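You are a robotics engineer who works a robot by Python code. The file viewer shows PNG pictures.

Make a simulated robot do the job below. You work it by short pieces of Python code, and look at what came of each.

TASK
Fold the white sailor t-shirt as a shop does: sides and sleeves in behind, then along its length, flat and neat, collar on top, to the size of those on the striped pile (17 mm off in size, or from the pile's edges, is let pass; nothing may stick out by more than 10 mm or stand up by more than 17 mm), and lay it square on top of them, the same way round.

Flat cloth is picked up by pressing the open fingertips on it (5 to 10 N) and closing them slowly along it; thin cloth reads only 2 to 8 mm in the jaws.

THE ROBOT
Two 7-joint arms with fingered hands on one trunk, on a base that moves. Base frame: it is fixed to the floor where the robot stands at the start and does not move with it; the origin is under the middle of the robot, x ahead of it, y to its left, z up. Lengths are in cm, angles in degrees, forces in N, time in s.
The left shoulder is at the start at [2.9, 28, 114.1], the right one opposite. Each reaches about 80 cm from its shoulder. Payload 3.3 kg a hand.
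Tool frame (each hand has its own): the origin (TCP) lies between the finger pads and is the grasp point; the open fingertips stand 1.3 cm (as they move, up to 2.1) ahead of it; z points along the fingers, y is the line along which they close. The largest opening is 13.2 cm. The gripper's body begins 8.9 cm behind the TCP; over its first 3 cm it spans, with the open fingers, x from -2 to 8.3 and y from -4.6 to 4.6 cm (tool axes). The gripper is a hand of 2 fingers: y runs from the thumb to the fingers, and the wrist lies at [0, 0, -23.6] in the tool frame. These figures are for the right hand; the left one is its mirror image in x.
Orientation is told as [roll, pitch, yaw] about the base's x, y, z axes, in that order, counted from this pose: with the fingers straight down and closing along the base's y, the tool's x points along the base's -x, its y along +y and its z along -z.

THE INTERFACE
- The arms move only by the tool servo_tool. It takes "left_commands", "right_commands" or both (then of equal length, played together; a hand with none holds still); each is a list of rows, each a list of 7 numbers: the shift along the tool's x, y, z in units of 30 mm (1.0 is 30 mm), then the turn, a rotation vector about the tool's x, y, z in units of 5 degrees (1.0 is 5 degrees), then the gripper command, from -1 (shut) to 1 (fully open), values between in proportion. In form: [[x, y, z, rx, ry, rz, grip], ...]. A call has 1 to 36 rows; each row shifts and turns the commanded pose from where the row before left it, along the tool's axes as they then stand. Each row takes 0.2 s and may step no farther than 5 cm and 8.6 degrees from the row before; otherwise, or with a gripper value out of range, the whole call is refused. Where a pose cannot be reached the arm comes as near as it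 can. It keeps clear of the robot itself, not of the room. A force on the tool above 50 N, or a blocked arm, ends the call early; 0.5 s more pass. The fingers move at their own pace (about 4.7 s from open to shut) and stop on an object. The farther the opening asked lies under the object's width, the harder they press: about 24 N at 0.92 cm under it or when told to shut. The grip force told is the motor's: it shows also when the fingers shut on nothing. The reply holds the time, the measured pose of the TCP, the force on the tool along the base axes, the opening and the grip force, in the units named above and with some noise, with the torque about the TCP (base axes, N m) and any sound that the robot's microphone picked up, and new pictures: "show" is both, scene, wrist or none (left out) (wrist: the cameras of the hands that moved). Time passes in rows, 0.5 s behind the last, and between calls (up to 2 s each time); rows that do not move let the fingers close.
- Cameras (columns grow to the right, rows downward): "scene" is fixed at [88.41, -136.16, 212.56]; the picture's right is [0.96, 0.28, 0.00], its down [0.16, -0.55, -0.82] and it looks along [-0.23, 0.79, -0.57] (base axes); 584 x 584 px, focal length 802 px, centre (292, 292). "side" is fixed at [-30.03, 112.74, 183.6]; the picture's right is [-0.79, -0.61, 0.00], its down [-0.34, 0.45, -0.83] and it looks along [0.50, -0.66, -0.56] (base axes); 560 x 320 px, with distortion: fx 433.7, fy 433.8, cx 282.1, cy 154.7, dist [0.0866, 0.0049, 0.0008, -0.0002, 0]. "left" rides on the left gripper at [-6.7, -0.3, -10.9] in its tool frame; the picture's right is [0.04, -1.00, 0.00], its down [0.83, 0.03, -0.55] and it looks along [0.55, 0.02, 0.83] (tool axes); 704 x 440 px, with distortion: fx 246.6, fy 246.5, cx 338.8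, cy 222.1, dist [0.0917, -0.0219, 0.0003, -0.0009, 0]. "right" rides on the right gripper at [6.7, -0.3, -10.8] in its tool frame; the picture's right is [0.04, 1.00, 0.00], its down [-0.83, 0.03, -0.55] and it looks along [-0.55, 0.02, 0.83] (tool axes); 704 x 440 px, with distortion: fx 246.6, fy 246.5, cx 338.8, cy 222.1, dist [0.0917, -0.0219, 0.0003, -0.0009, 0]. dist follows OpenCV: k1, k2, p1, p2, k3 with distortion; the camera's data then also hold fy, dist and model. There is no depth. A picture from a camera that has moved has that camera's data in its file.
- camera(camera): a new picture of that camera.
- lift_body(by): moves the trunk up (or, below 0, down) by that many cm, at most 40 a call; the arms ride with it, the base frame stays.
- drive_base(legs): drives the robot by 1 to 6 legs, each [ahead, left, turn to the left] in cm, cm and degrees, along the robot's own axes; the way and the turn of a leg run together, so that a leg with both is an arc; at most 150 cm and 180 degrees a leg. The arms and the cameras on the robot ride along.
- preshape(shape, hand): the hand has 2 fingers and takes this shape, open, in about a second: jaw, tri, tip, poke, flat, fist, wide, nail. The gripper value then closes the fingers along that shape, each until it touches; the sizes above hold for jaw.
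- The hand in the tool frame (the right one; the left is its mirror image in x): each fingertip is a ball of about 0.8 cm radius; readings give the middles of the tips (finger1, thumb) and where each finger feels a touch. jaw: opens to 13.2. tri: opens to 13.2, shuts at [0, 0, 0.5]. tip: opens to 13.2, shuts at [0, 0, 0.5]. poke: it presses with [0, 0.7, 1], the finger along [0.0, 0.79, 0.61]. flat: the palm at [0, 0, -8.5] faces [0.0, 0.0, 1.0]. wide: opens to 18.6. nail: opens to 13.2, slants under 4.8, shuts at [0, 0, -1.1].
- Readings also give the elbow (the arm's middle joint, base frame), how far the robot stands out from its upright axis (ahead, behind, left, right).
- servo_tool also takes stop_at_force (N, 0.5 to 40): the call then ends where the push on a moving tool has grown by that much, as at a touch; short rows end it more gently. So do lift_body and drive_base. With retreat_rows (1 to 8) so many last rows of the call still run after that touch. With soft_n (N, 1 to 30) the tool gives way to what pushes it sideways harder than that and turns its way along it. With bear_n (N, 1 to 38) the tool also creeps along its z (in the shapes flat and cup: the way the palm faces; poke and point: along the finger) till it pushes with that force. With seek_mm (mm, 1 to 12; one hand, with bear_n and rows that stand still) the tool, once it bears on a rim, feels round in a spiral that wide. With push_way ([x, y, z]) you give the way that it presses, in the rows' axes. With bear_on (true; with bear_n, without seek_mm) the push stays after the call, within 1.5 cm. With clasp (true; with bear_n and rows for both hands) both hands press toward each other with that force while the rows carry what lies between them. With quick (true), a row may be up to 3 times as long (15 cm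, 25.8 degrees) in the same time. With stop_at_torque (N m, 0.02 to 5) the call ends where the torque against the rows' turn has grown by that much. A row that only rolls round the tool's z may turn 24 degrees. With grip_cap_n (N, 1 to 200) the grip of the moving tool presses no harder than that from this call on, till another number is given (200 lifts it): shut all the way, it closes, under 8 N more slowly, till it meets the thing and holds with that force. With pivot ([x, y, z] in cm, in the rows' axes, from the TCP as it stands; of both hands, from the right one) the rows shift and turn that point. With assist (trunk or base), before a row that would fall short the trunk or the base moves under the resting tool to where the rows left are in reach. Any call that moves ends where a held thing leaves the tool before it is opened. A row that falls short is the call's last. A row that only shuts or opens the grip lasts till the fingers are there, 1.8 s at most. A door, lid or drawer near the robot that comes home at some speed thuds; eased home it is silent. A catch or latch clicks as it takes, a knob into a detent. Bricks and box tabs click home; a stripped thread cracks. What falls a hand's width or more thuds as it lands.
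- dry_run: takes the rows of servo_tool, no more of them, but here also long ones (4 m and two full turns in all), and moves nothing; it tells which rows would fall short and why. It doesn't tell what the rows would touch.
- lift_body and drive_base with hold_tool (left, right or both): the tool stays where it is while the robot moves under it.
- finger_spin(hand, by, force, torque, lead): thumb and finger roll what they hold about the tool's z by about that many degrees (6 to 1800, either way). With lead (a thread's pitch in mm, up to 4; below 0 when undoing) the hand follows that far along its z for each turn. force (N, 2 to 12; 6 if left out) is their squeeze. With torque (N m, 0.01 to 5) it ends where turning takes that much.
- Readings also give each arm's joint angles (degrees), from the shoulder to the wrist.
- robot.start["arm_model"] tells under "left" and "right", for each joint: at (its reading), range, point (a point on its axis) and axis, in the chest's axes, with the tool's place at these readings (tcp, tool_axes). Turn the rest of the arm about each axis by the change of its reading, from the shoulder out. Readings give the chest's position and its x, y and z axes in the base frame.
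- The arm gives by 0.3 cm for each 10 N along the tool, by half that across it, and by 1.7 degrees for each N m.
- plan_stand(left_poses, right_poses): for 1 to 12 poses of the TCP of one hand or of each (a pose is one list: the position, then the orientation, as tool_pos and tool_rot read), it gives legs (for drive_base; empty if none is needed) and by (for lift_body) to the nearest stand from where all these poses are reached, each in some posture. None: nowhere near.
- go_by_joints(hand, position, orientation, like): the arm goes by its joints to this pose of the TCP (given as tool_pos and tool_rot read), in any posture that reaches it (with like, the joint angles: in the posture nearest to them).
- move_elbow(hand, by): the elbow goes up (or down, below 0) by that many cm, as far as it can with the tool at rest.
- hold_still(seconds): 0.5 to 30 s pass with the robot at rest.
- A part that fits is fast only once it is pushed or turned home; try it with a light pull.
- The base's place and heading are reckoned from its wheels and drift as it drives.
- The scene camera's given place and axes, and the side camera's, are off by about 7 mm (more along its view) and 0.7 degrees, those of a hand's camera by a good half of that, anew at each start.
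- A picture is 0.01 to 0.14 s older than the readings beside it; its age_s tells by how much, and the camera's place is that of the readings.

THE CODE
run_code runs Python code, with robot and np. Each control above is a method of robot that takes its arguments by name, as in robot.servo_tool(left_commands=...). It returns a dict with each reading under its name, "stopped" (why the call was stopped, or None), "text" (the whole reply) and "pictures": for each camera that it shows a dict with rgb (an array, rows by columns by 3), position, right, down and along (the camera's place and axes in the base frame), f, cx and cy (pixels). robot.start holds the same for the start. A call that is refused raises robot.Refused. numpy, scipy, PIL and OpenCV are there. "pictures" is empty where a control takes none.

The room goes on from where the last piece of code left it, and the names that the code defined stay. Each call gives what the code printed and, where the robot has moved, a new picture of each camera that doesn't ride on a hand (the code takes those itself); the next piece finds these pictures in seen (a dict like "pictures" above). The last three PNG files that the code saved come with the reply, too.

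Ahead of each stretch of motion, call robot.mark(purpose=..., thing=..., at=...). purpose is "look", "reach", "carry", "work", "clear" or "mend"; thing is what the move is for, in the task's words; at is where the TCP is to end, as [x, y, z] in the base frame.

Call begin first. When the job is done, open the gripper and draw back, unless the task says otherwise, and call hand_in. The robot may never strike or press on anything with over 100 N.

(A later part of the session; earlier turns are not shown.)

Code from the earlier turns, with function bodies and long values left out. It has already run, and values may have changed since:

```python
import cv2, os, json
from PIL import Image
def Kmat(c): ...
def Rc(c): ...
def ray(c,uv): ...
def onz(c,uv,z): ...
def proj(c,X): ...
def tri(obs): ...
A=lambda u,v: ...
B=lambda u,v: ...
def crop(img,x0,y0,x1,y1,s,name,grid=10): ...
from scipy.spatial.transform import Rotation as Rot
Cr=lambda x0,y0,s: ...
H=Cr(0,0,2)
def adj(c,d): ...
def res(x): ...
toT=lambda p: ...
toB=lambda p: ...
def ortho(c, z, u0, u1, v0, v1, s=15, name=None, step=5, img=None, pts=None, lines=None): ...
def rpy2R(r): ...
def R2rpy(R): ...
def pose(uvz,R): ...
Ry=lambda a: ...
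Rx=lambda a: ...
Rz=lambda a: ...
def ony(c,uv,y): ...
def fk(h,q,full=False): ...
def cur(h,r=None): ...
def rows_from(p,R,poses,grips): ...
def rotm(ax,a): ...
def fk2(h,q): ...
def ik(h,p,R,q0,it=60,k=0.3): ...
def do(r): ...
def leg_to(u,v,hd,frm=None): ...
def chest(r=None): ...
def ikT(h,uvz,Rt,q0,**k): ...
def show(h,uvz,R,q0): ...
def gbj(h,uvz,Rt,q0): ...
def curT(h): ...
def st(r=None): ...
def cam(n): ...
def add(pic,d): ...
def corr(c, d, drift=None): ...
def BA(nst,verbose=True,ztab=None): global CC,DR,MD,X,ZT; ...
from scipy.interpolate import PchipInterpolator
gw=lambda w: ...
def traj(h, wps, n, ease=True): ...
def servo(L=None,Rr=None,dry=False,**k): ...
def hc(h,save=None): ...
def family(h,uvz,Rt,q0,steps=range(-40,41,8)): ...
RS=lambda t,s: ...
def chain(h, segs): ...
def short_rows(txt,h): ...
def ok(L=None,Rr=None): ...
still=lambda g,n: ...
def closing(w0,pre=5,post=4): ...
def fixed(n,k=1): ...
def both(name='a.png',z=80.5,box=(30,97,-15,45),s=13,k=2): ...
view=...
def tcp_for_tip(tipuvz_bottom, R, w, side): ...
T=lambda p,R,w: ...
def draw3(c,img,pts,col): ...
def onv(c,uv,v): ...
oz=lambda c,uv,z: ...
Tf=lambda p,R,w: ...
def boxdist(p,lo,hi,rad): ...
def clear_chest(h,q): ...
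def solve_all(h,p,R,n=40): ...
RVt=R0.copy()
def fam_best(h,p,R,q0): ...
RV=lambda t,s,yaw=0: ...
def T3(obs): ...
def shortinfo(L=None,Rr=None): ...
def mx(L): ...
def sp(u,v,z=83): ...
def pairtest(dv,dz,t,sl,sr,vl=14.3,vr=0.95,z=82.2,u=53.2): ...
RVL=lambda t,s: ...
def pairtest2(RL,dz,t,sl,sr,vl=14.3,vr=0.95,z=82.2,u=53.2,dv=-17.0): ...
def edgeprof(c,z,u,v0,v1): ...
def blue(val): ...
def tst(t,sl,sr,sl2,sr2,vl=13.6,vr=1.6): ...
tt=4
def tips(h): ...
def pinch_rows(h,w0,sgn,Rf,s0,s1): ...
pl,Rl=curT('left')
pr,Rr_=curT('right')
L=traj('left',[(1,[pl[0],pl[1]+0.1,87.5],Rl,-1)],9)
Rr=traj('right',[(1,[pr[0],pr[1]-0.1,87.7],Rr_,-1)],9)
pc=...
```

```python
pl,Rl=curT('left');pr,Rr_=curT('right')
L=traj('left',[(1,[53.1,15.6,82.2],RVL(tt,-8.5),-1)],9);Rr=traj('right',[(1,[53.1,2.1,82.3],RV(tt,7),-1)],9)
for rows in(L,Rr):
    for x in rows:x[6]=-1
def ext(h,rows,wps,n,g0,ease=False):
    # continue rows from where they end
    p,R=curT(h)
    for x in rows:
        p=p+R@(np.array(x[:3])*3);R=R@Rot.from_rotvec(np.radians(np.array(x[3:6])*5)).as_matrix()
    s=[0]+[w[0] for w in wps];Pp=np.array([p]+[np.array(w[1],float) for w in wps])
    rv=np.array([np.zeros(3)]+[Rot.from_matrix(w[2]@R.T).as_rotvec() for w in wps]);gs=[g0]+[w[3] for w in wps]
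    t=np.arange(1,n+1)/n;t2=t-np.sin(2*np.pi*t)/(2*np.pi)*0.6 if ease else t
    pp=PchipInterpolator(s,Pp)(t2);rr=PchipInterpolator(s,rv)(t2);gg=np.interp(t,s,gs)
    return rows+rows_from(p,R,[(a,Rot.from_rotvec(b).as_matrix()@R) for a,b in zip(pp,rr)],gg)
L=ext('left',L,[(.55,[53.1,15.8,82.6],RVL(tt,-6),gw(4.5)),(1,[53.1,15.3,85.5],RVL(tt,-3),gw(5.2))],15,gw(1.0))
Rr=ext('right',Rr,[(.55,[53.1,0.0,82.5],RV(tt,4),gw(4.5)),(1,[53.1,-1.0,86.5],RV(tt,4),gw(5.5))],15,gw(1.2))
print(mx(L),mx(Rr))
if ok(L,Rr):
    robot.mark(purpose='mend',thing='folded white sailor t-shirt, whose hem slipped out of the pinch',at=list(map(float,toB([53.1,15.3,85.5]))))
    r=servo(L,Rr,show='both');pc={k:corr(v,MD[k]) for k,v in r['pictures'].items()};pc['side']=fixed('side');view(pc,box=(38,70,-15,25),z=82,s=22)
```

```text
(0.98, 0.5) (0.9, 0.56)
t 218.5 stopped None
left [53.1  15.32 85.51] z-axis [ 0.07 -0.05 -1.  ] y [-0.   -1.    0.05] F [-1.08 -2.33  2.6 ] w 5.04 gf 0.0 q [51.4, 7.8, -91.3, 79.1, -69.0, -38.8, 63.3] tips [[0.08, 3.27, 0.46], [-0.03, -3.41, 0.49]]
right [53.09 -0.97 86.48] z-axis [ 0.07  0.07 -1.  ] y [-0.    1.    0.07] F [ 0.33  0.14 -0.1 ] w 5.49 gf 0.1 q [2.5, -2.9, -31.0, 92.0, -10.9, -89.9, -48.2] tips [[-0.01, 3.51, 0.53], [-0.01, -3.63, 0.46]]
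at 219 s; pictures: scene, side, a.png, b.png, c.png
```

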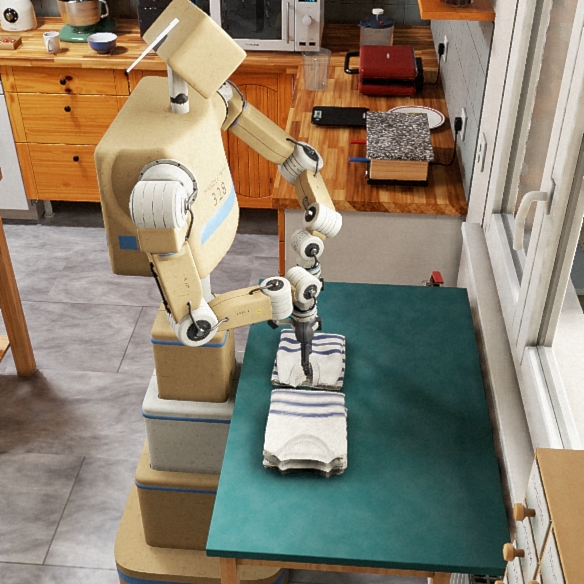

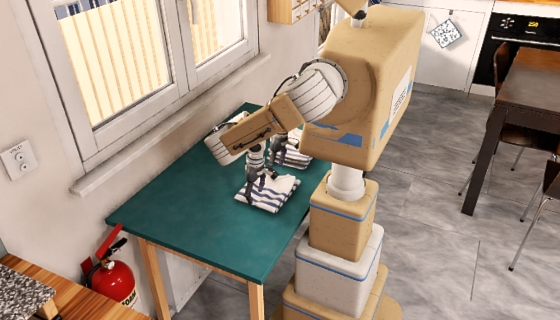

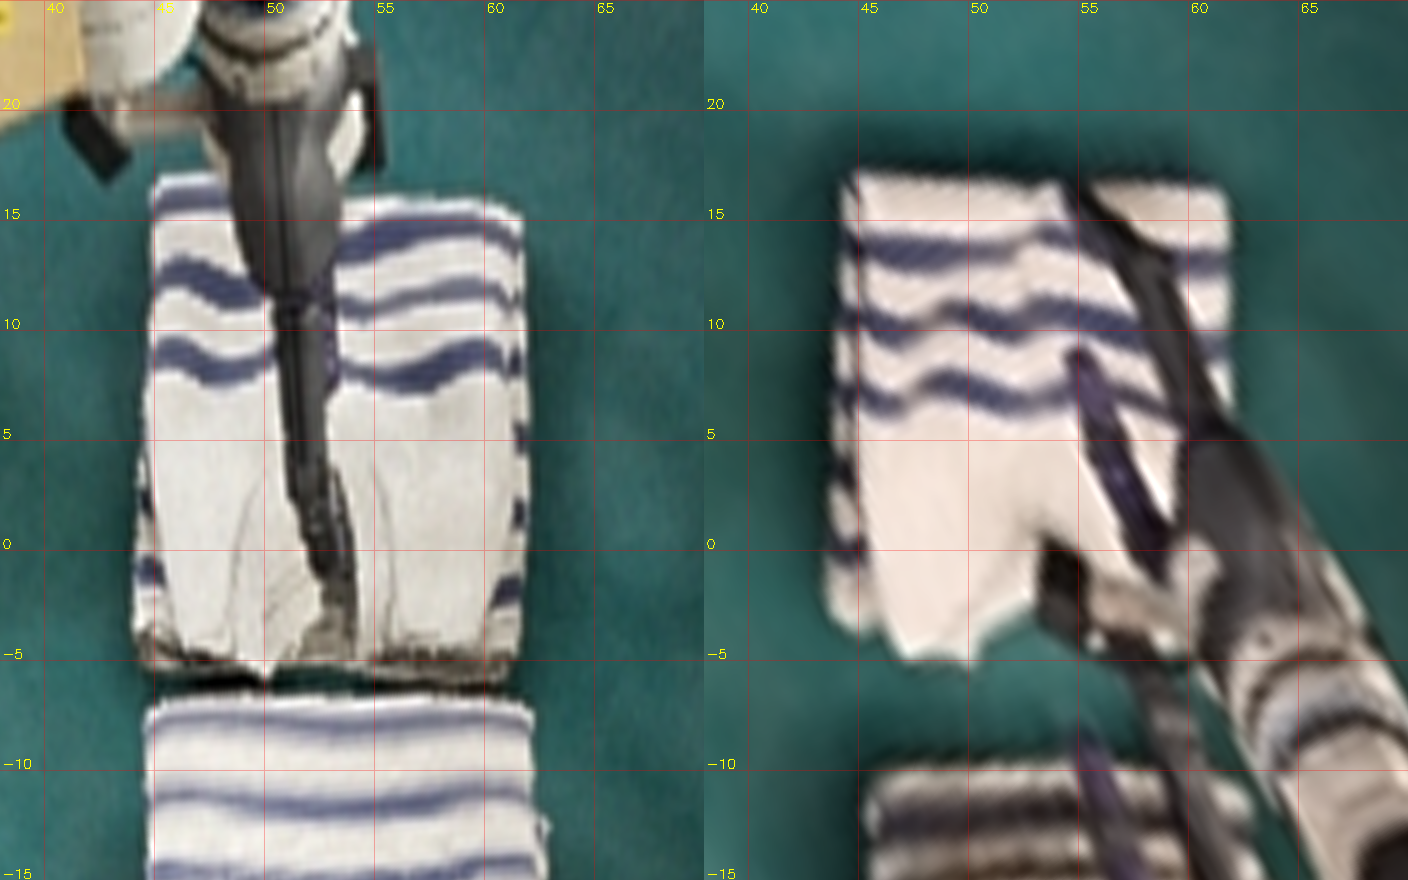

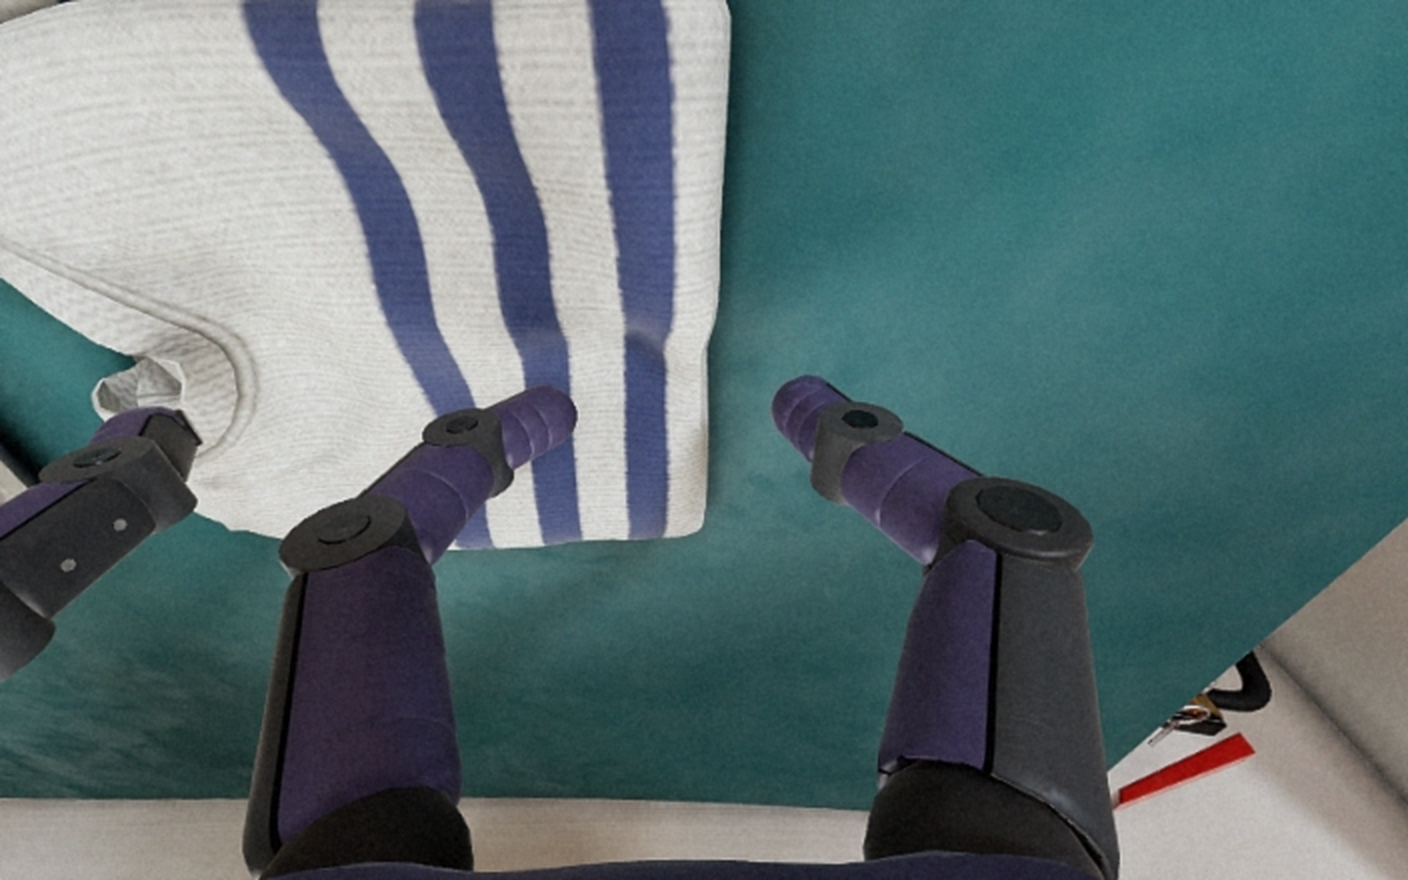

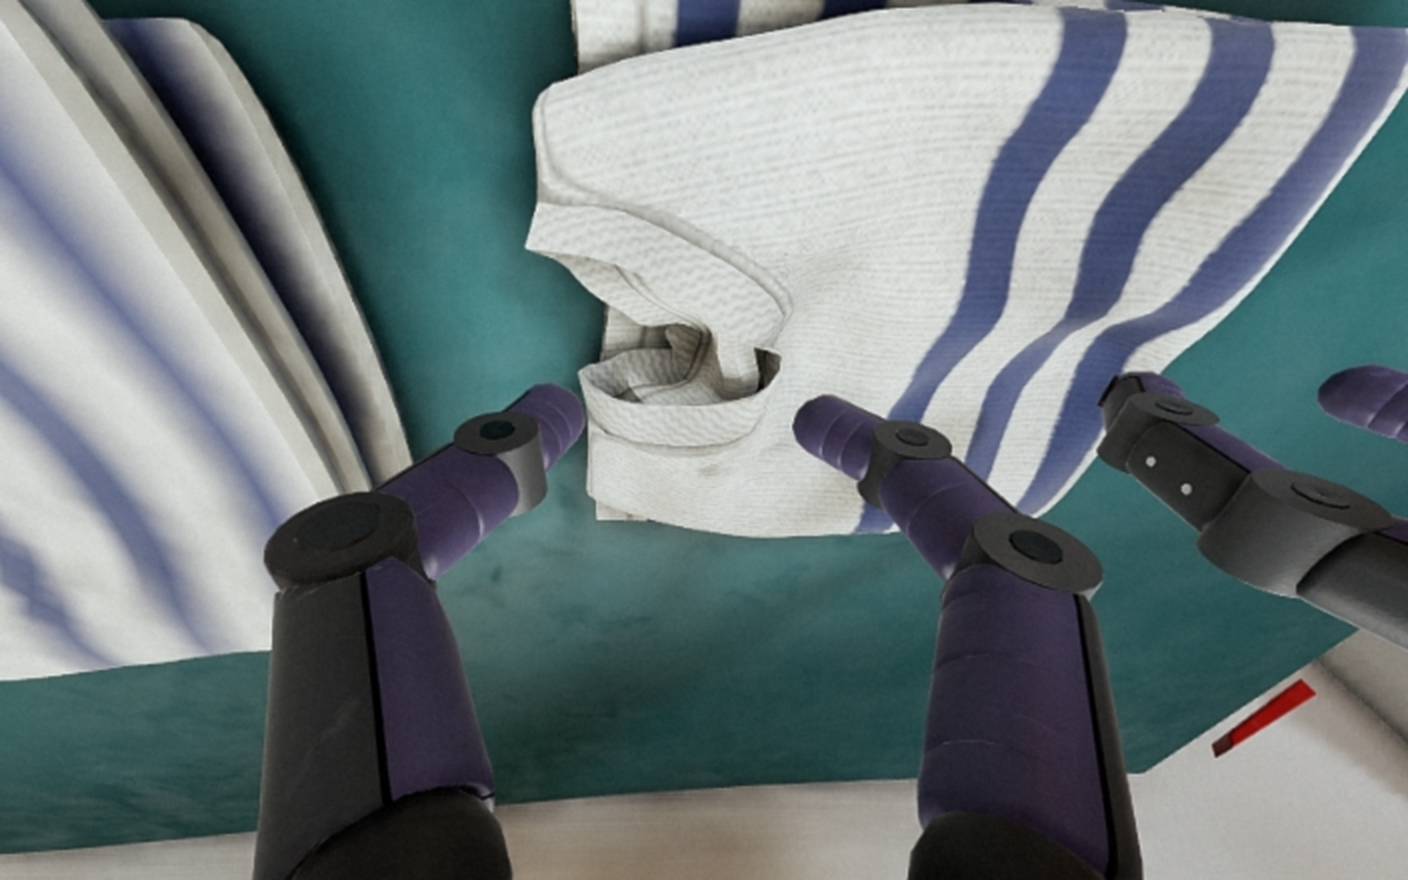

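```python
RUR=lambda t,s:Rx(s)@Ry(-t)@Rz(90)@RVt
Rr=traj('right',[(1,[52.7,-1.5,86.3],RUR(0,10),gw(0.4))],16,ease=False)
print(mx(Rr))
if ok(None,Rr):
    robot.mark(purpose='mend',thing='bunched collar of the white sailor t-shirt',at=list(map(float,toB([52.7,-1,82.5]))))
    r=servo(None,Rr,show='both');pc2={k:corr(v,MD[k]) for k,v in r['pictures'].items()};pc2['side']=fixed('side');pc2['left']=hc('left');view(pc2,box=(38,70,-15,25),z=82,s=22)
    ortho(pc2['right'],82,42,64,-8,10,50,'b.png',step=2)
```

```text
(0.04, 5.61)
t 222.4 stopped None
left [53.1  15.31 85.51] z-axis [ 0.07 -0.05 -1.  ] y [-0.   -1.    0.05] F [-1.04 -2.65  1.9 ] w 5.04 gf 0.0 q [51.3, 7.8, -91.3, 79.2, -68.9, -38.9, 63.3] tips [[0.08, 3.27, 0.46], [-0.03, -3.41, 0.49]]
right [52.67 -1.48 86.2 ] z-axis [ 0.    0.18 -0.98] y [-1.  0.  0.] F [0.04 0.2  0.4 ] w 0.63 gf 4.4 q [5.6, -9.9, -6.5, 84.4, -65.6, -89.0, -107.1] tips [[-0.04, 0.54, 0.29], [-0.02, -0.68, 0.32]]
at 222 s; pictures: scene, side, a.png, c.png, b.png
```

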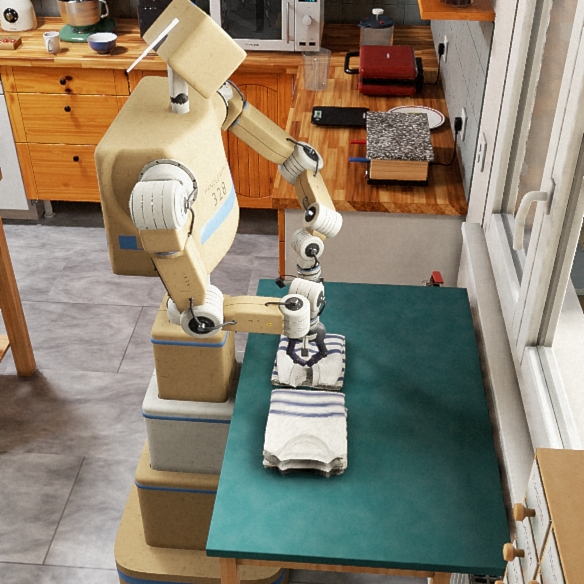

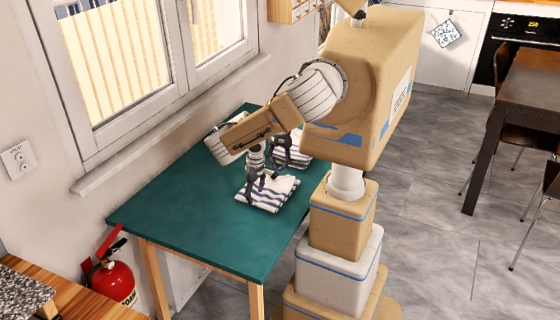

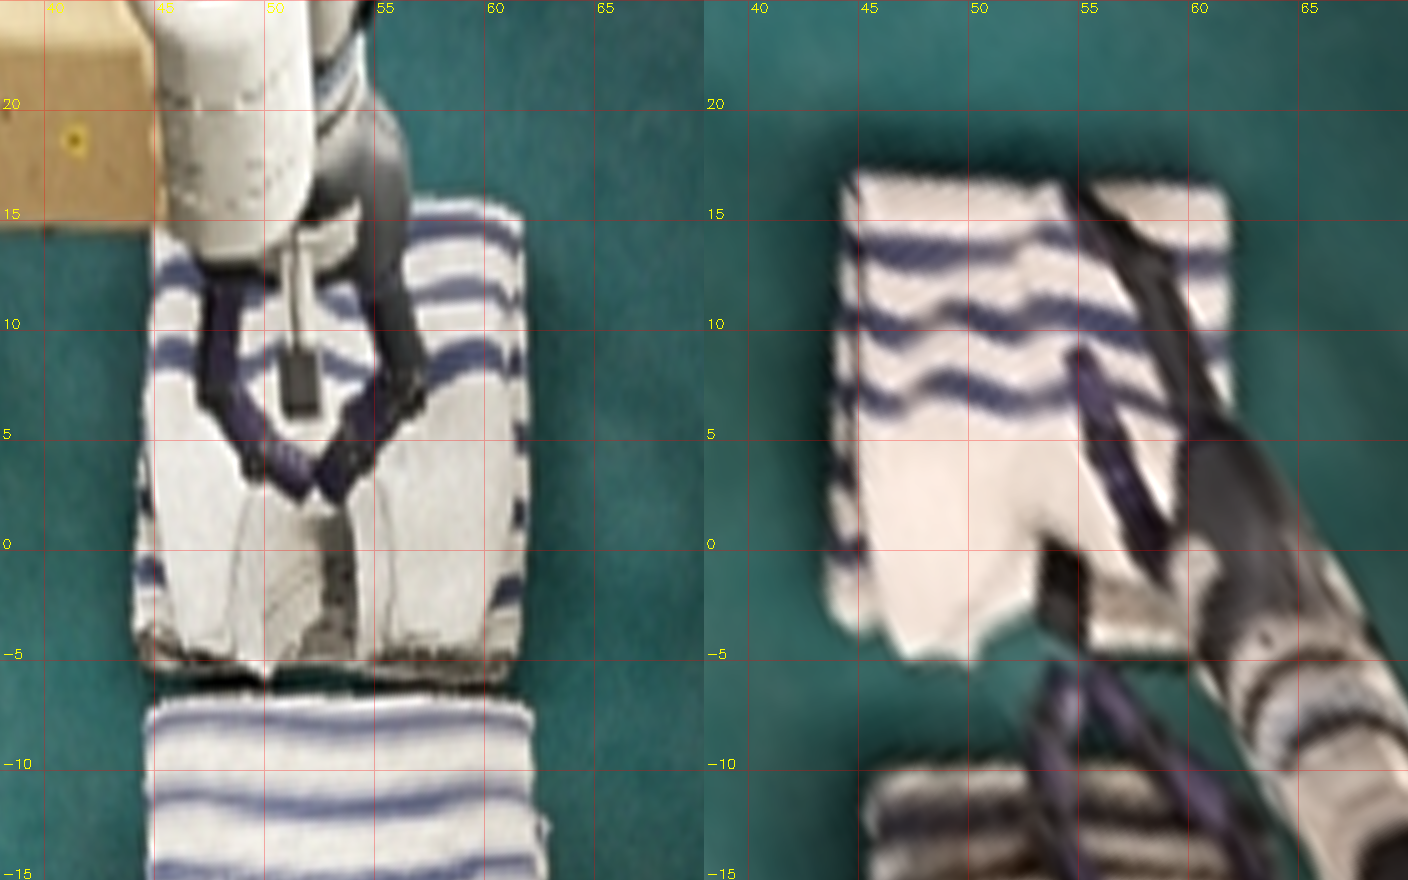

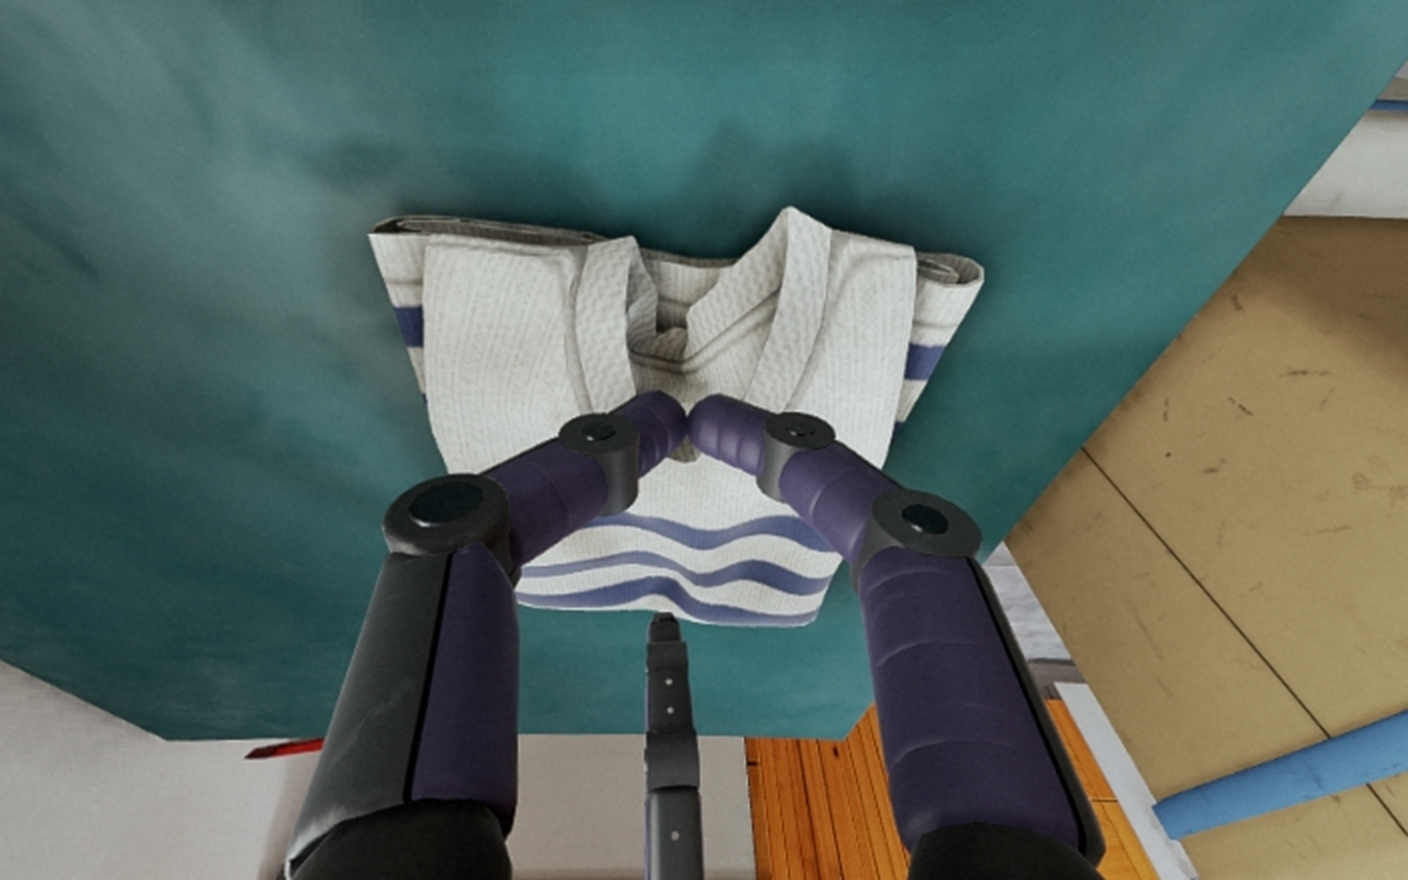

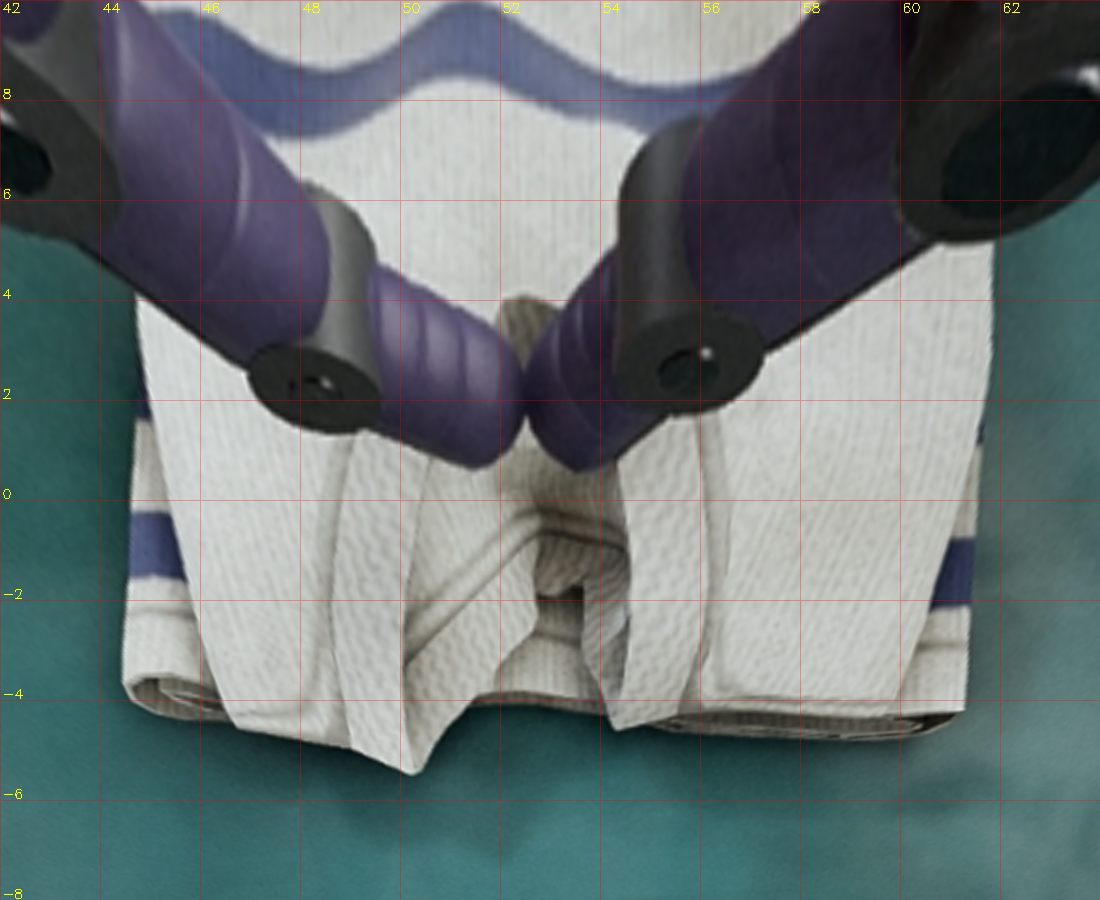

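```python
R=RUR(0,10)
Rr=traj('right',[(.6,[52.5,0.0,83.6],R,gw(0.7)),(1,[52.5,0.2,82.3],R,gw(0.7))],7)
Rr=ext('right',Rr,[(.75,[52.5,-2.9,82.25],R,gw(5.6)),(1,[52.7,-3.2,84.6],R,gw(7))],17,gw(1.0))
print(mx(Rr))
if ok(None,Rr):
    r=servo(None,Rr,show='both');pc2={k:corr(v,MD[k]) for k,v in r['pictures'].items()};pc2['side']=fixed('side');pc2['left']=hc('left');view(pc2,box=(38,70,-15,25),z=82,s=22)
```

```text
(0.99, 0.07)
t 227.8 stopped None
left [53.1  15.3  85.51] z-axis [ 0.07 -0.05 -1.  ] y [-0.   -1.    0.05] F [-0.88 -2.37  2.7 ] w 5.04 gf 0.1 q [51.3, 7.8, -91.3, 79.2, -68.9, -38.8, 63.3] tips [[0.08, 3.27, 0.46], [-0.03, -3.41, 0.49]]
right [52.72 -3.17 84.63] z-axis [ 0.    0.17 -0.99] y [-1.  0.  0.] F [ 0.02  0.1  -0.2 ] w 6.9 gf 0.0 q [7.2, -4.7, -9.6, 81.5, -67.3, -83.3, -102.7] tips [[0.04, 4.32, 0.47], [0.03, -4.31, 0.4]]
at 228 s; pictures: scene, side, a.png, b.png, c.png
```

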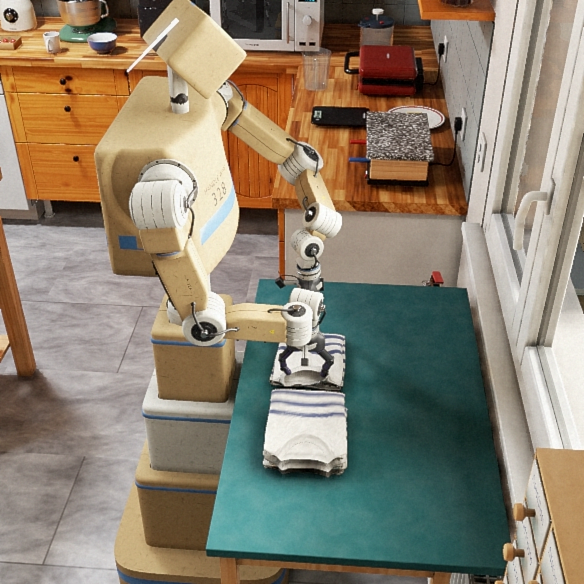

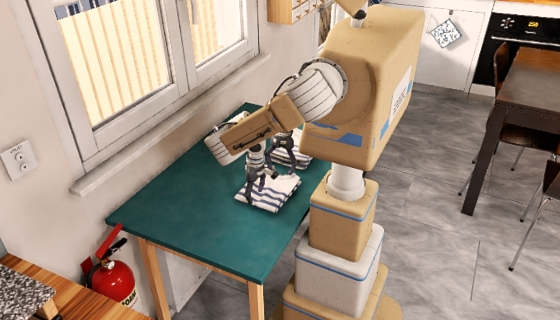

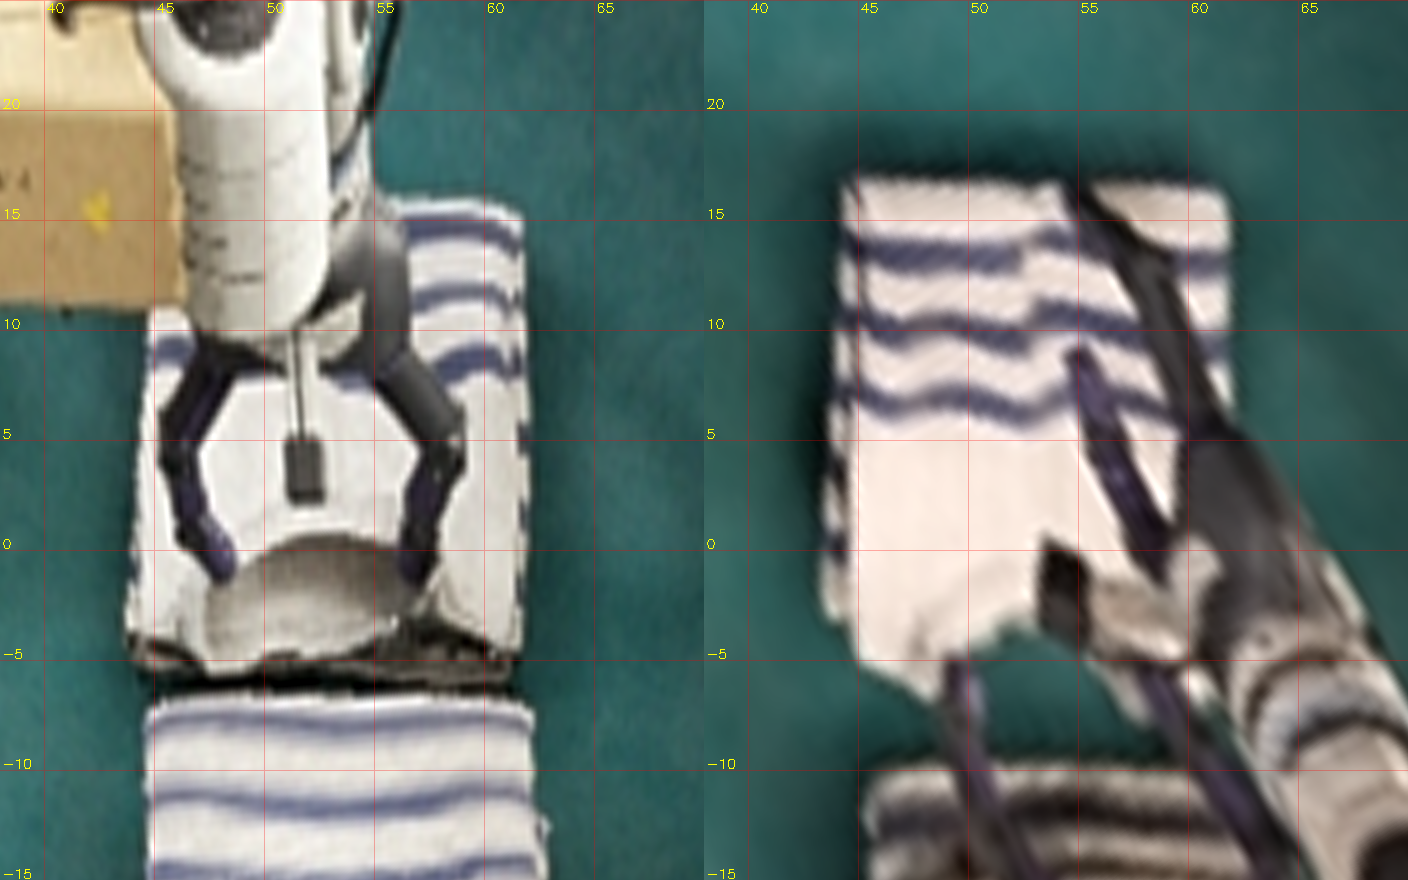

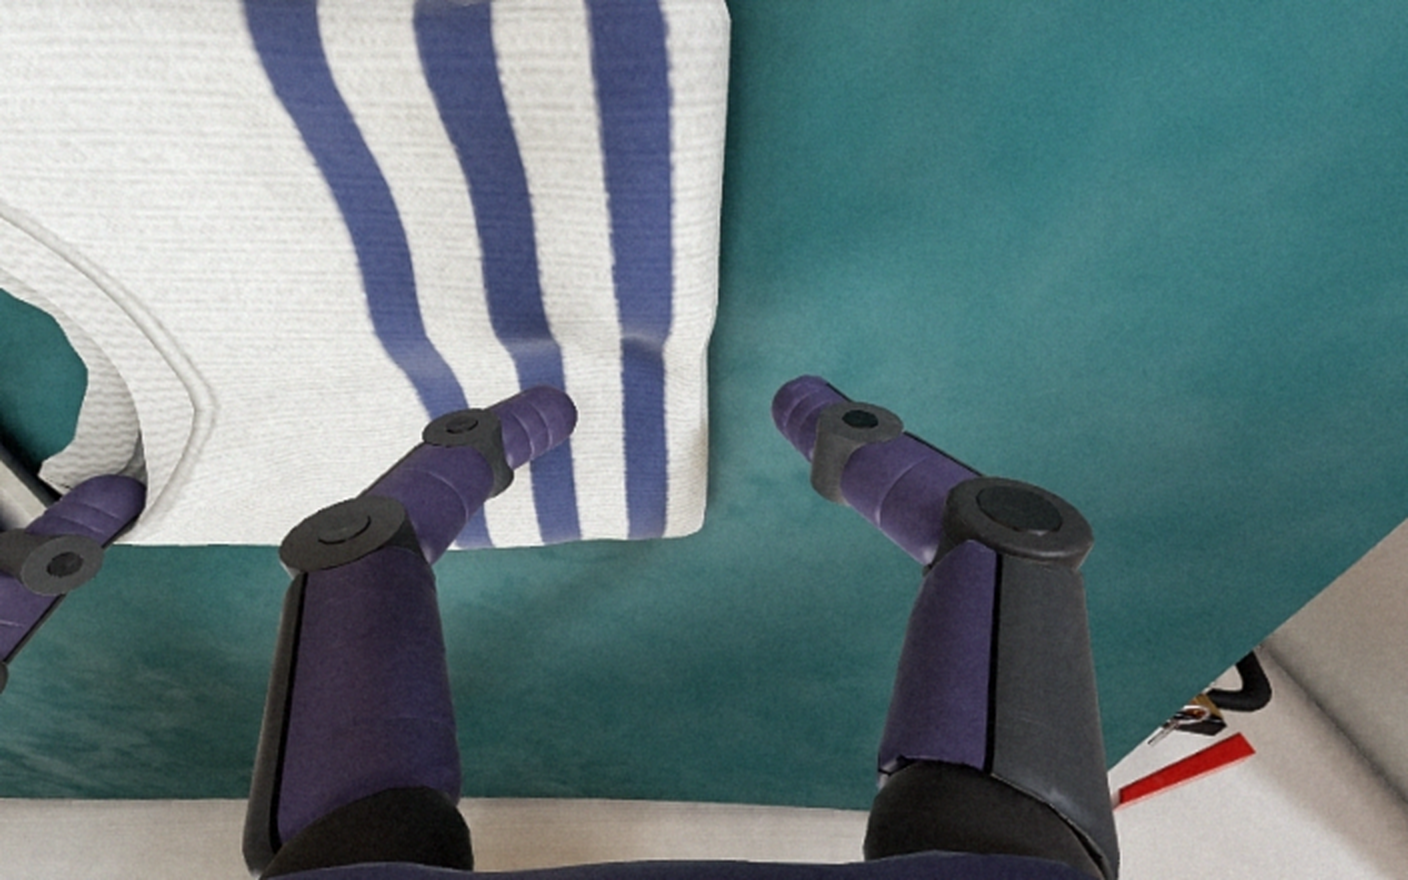

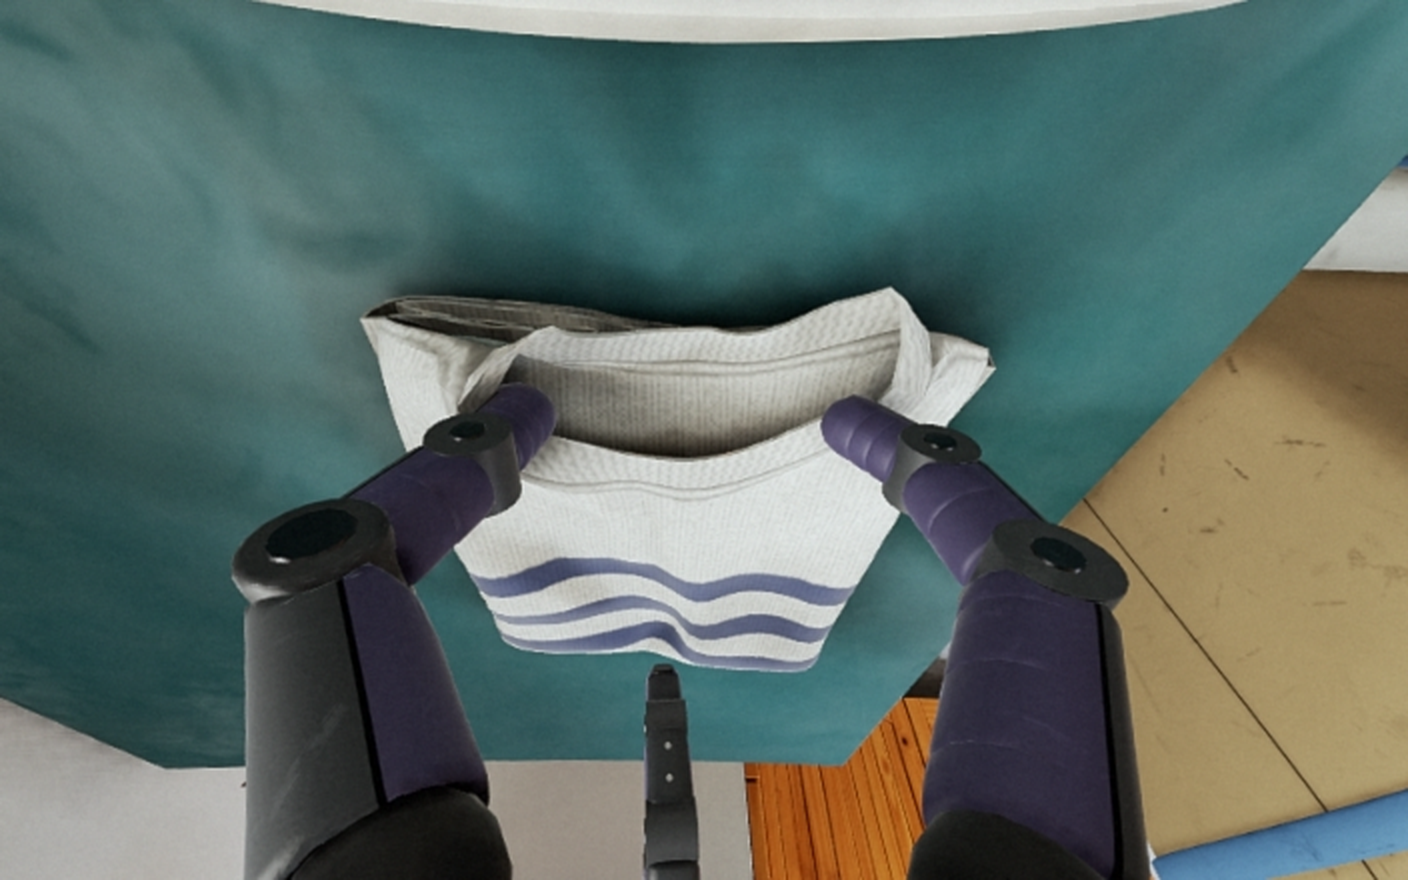

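```python
cR=pc2['right'];cL=pc2['left']
print('hem far bottom',[np.round(oz(cR,H(*p),80.3)[:2],1) for p in((400,297),(520,303),(620,317))],'fold',[np.round(oz(cL,H(*p),81.3)[:2],1) for p in((726,100),(718,300),(708,400),(703,520))])
R=RUR(0,8)
Rr=traj('right',[(.5,[52.7,-2.2,83.3],R,gw(7.3)),(1,[52.7,-1.9,82.25],R,gw(7.4))],8)+still(gw(7.4),2)
L=traj('left',[(.5,[53.1,14.5,83.8],RVL(tt,-2),gw(5.1)),(1,[53.1,14.4,82.3],RVL(tt,-1.8),gw(5.1))],8)+still(gw(5.1),2)
if ok(L,Rr):
    robot.mark(purpose='reach',thing='two ends of the folded white sailor t-shirt',at=list(map(float,toB([52.7,-2.4,81.8]))))
    r0=servo(L,Rr)
    r1=servo(still(gw(5.1),9),still(gw(7.4),9),bear_n=9.5,show='wrist');pc={k:corr(v,MD[k]) for k,v in r1['pictures'].items()};view(pc)
    for h in('left','right'):print(h,'dF',toT(r1[h+'_force'])-toT(r0[h+'_force']),'dT',toT(r1[h+'_ft_torque'])-toT(r0[h+'_ft_torque']))
    print(tips('left'),tips('right'))
```

```text
hem far bottom [array([61.2, -4.1]), array([57.8, -4.1]), array([54.8, -3.8])] fold [array([46.8, 16.5]), array([51.7, 16.4]), array([55.3, 16.1]), array([61.3, 16. ])]
t 230.8 stopped None
left [53.16 14.42 82.29] z-axis [ 0.07 -0.04 -1.  ] y [-0.   -1.    0.04] F [-1.14 -2.63  3.3 ] w 5.04 gf 0.1 q [48.9, 4.3, -94.0, 69.5, -61.3, -37.6, 56.0] tips [[-0.01, 3.44, 0.5], [-0.03, -3.41, 0.49]]
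right [52.65 -1.98 82.25] z-axis [-0.    0.14 -0.99] y [-1.  0.  0.] F [ 0.33 -0.37  1.4 ] w 7.29 gf 0.0 q [10.4, -0.1, -23.0, 75.5, -55.3, -76.1, -102.4] tips [[-0.07, 4.53, 0.5], [0.06, -4.45, 0.42]]
left_mean force [-0.72, -2.48, 3.13]
right_mean force [0.22, -0.17, 1.21]
t 233.1 stopped None
left [53.12 14.36 81.79] z-axis [ 0.07 -0.04 -1.  ] y [-0.   -1.    0.04] F [-1.08 -2.33  8.4 ] w 5.13 gf 0.1 q [48.6, 3.8, -94.4, 67.8, -59.9, -37.0, 54.7] tips [[-0.01, 3.44, 0.5], [-0.03, -3.41, 0.49]]
right [52.76 -1.9  81.9 ] z-axis [-0.01  0.14 -0.99] y [-1.   -0.    0.01] F [-0.94 -1.65 10.3 ] w 7.41 gf 0.0 q [11.3, 0.1, -24.0, 73.8, -54.3, -74.8, -102.8] tips [[0.01, 4.55, 0.56], [0.02, -4.56, 0.51]]
left_mean force [-0.64, -2.6, 6.11]
right_mean force [-0.12, -1.73, 7.49]
left dF [0.06 0.29 5.1 ] dT [-0.25 -0.01  0.  ]
right dF [-1.27 -1.27  8.9 ] dT [0.01 0.24 0.05]
[array([53.14, 10.9 , 81.43]), array([53.13, 17.75, 81.16])] [array([48.21, -1.83, 81.38]), array([57.32, -1.84, 81.36])]
at 233 s; pictures: scene, side, b.png, c.png
```

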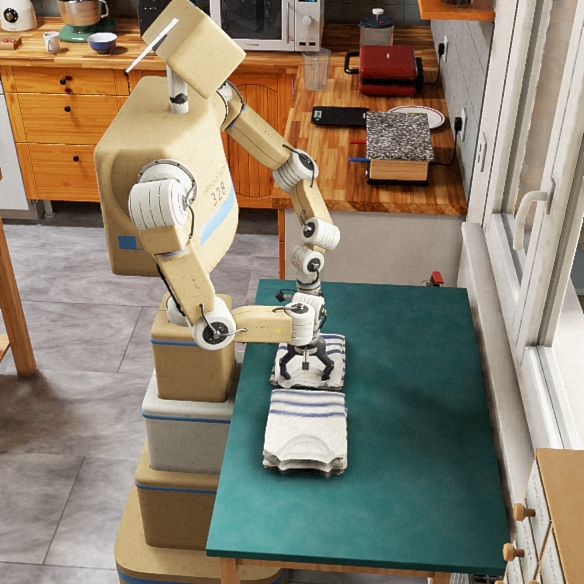

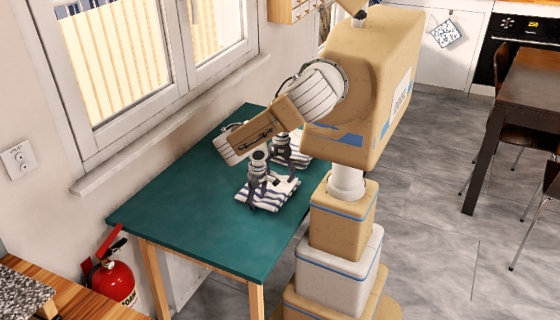

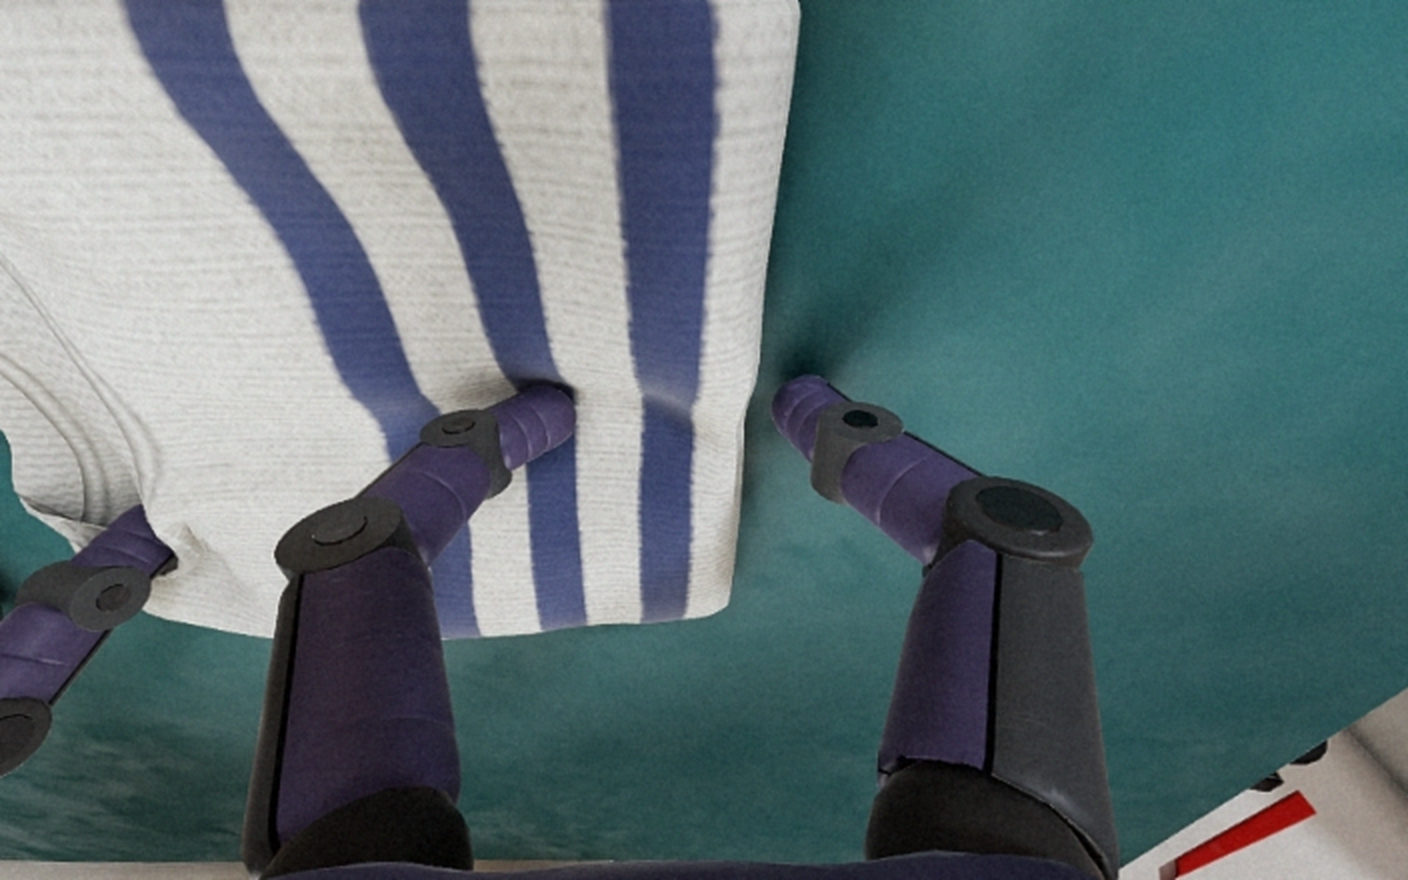

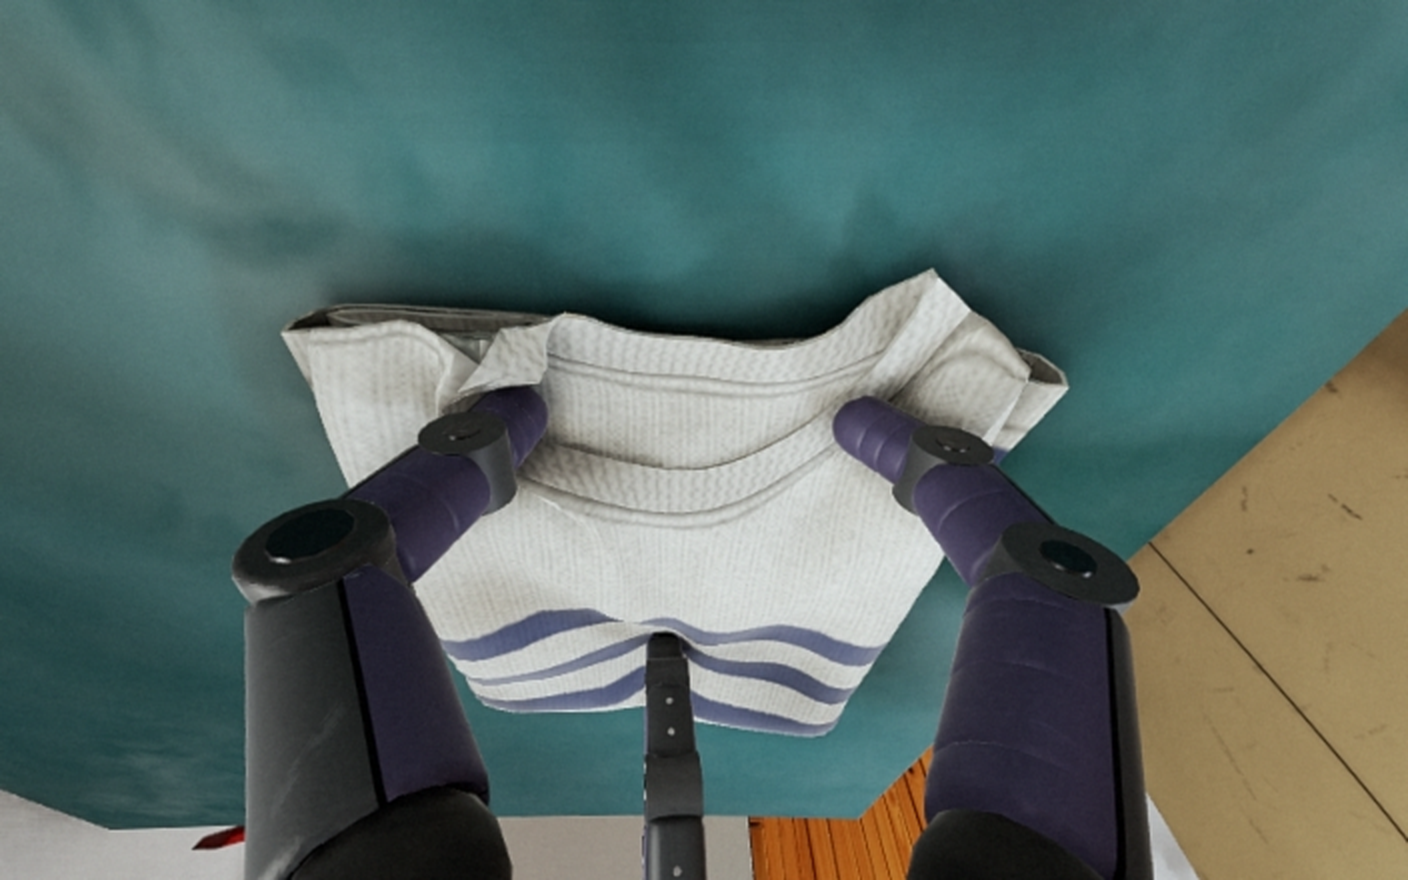

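```python
pr,R0r=curT('right');pl,R0l=curT('left')
wsR=[7.4,7.4]+[w for w in np.arange(7.4-.43,1.3,-.43) for _ in(0,1)]
n=len(wsR);print(n,wsR[-1])
posR=[(pr+[0,-0.6*i/(n-1),0],RUR(-1.0*min(1,(i+1)/2)-1.2*i/(n-1),8)) for i in range(n)]
Rr=rows_from(pr,R0r,posR,[gw(w) for w in wsR])+still(-1,5)
wl=[w for w in np.arange(5.1-.37,1.3,-.37) for _ in(0,1)];k=n-len(wl);wsL=[5.1]*k+wl
posL=[(pl+[0,-max(0,i-k+1)*0.0925,0],RVL(tt,-2.2-2.3*max(0,i-k+1)/len(wl))) for i in range(n)]
L=rows_from(pl,R0l,posL,[gw(w) for w in wsL])+still(-1,5)
print(len(L),len(Rr),wsL[-1])
if len(L)<=36 and ok(L,Rr):
    r=servo(L,Rr,bear_n=9.5,show='both');pc={k:corr(v,MD[k]) for k,v in r['pictures'].items()};view(pc,box=(38,70,-15,25),z=82,s=22)
    print(tips('left'),tips('right'))
```

```text
30 1.3800000000000043
35 35 1.3999999999999986
t 242.4 stopped None
left [53.27 12.69 81.32] z-axis [ 0.07 -0.07 -0.99] y [-0.   -1.    0.07] F [-1.29 -1.37  9.7 ] w 1.11 gf 24.2 q [47.8, 1.7, -94.6, 64.8, -57.2, -36.5, 52.6] tips [[0.01, 0.69, 0.2], [-0.01, -0.99, 0.29]]
right [52.84 -2.3  81.46] z-axis [-0.02  0.14 -0.99] y [-1.   -0.    0.02] F [ 0.33 -0.37  9.4 ] w 1.26 gf 24.4 q [12.3, 0.1, -23.6, 71.6, -54.7, -74.3, -103.1] tips [[-0.02, 0.72, 0.07], [-0.04, -0.94, 0.14]]
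left_mean force [-0.13, -1.29, 9.52]
left_touch [None, [-0.47, -1.05, 1.23]]
right_mean force [0.12, -0.24, 9.14]
[array([53.29, 11.99, 81.17]), array([53.28, 13.66, 80.97])] [array([52.12, -2.27, 81.41]), array([53.78, -2.24, 81.3 ])]
at 243 s; pictures: scene, side, a.png, b.png, c.png
```

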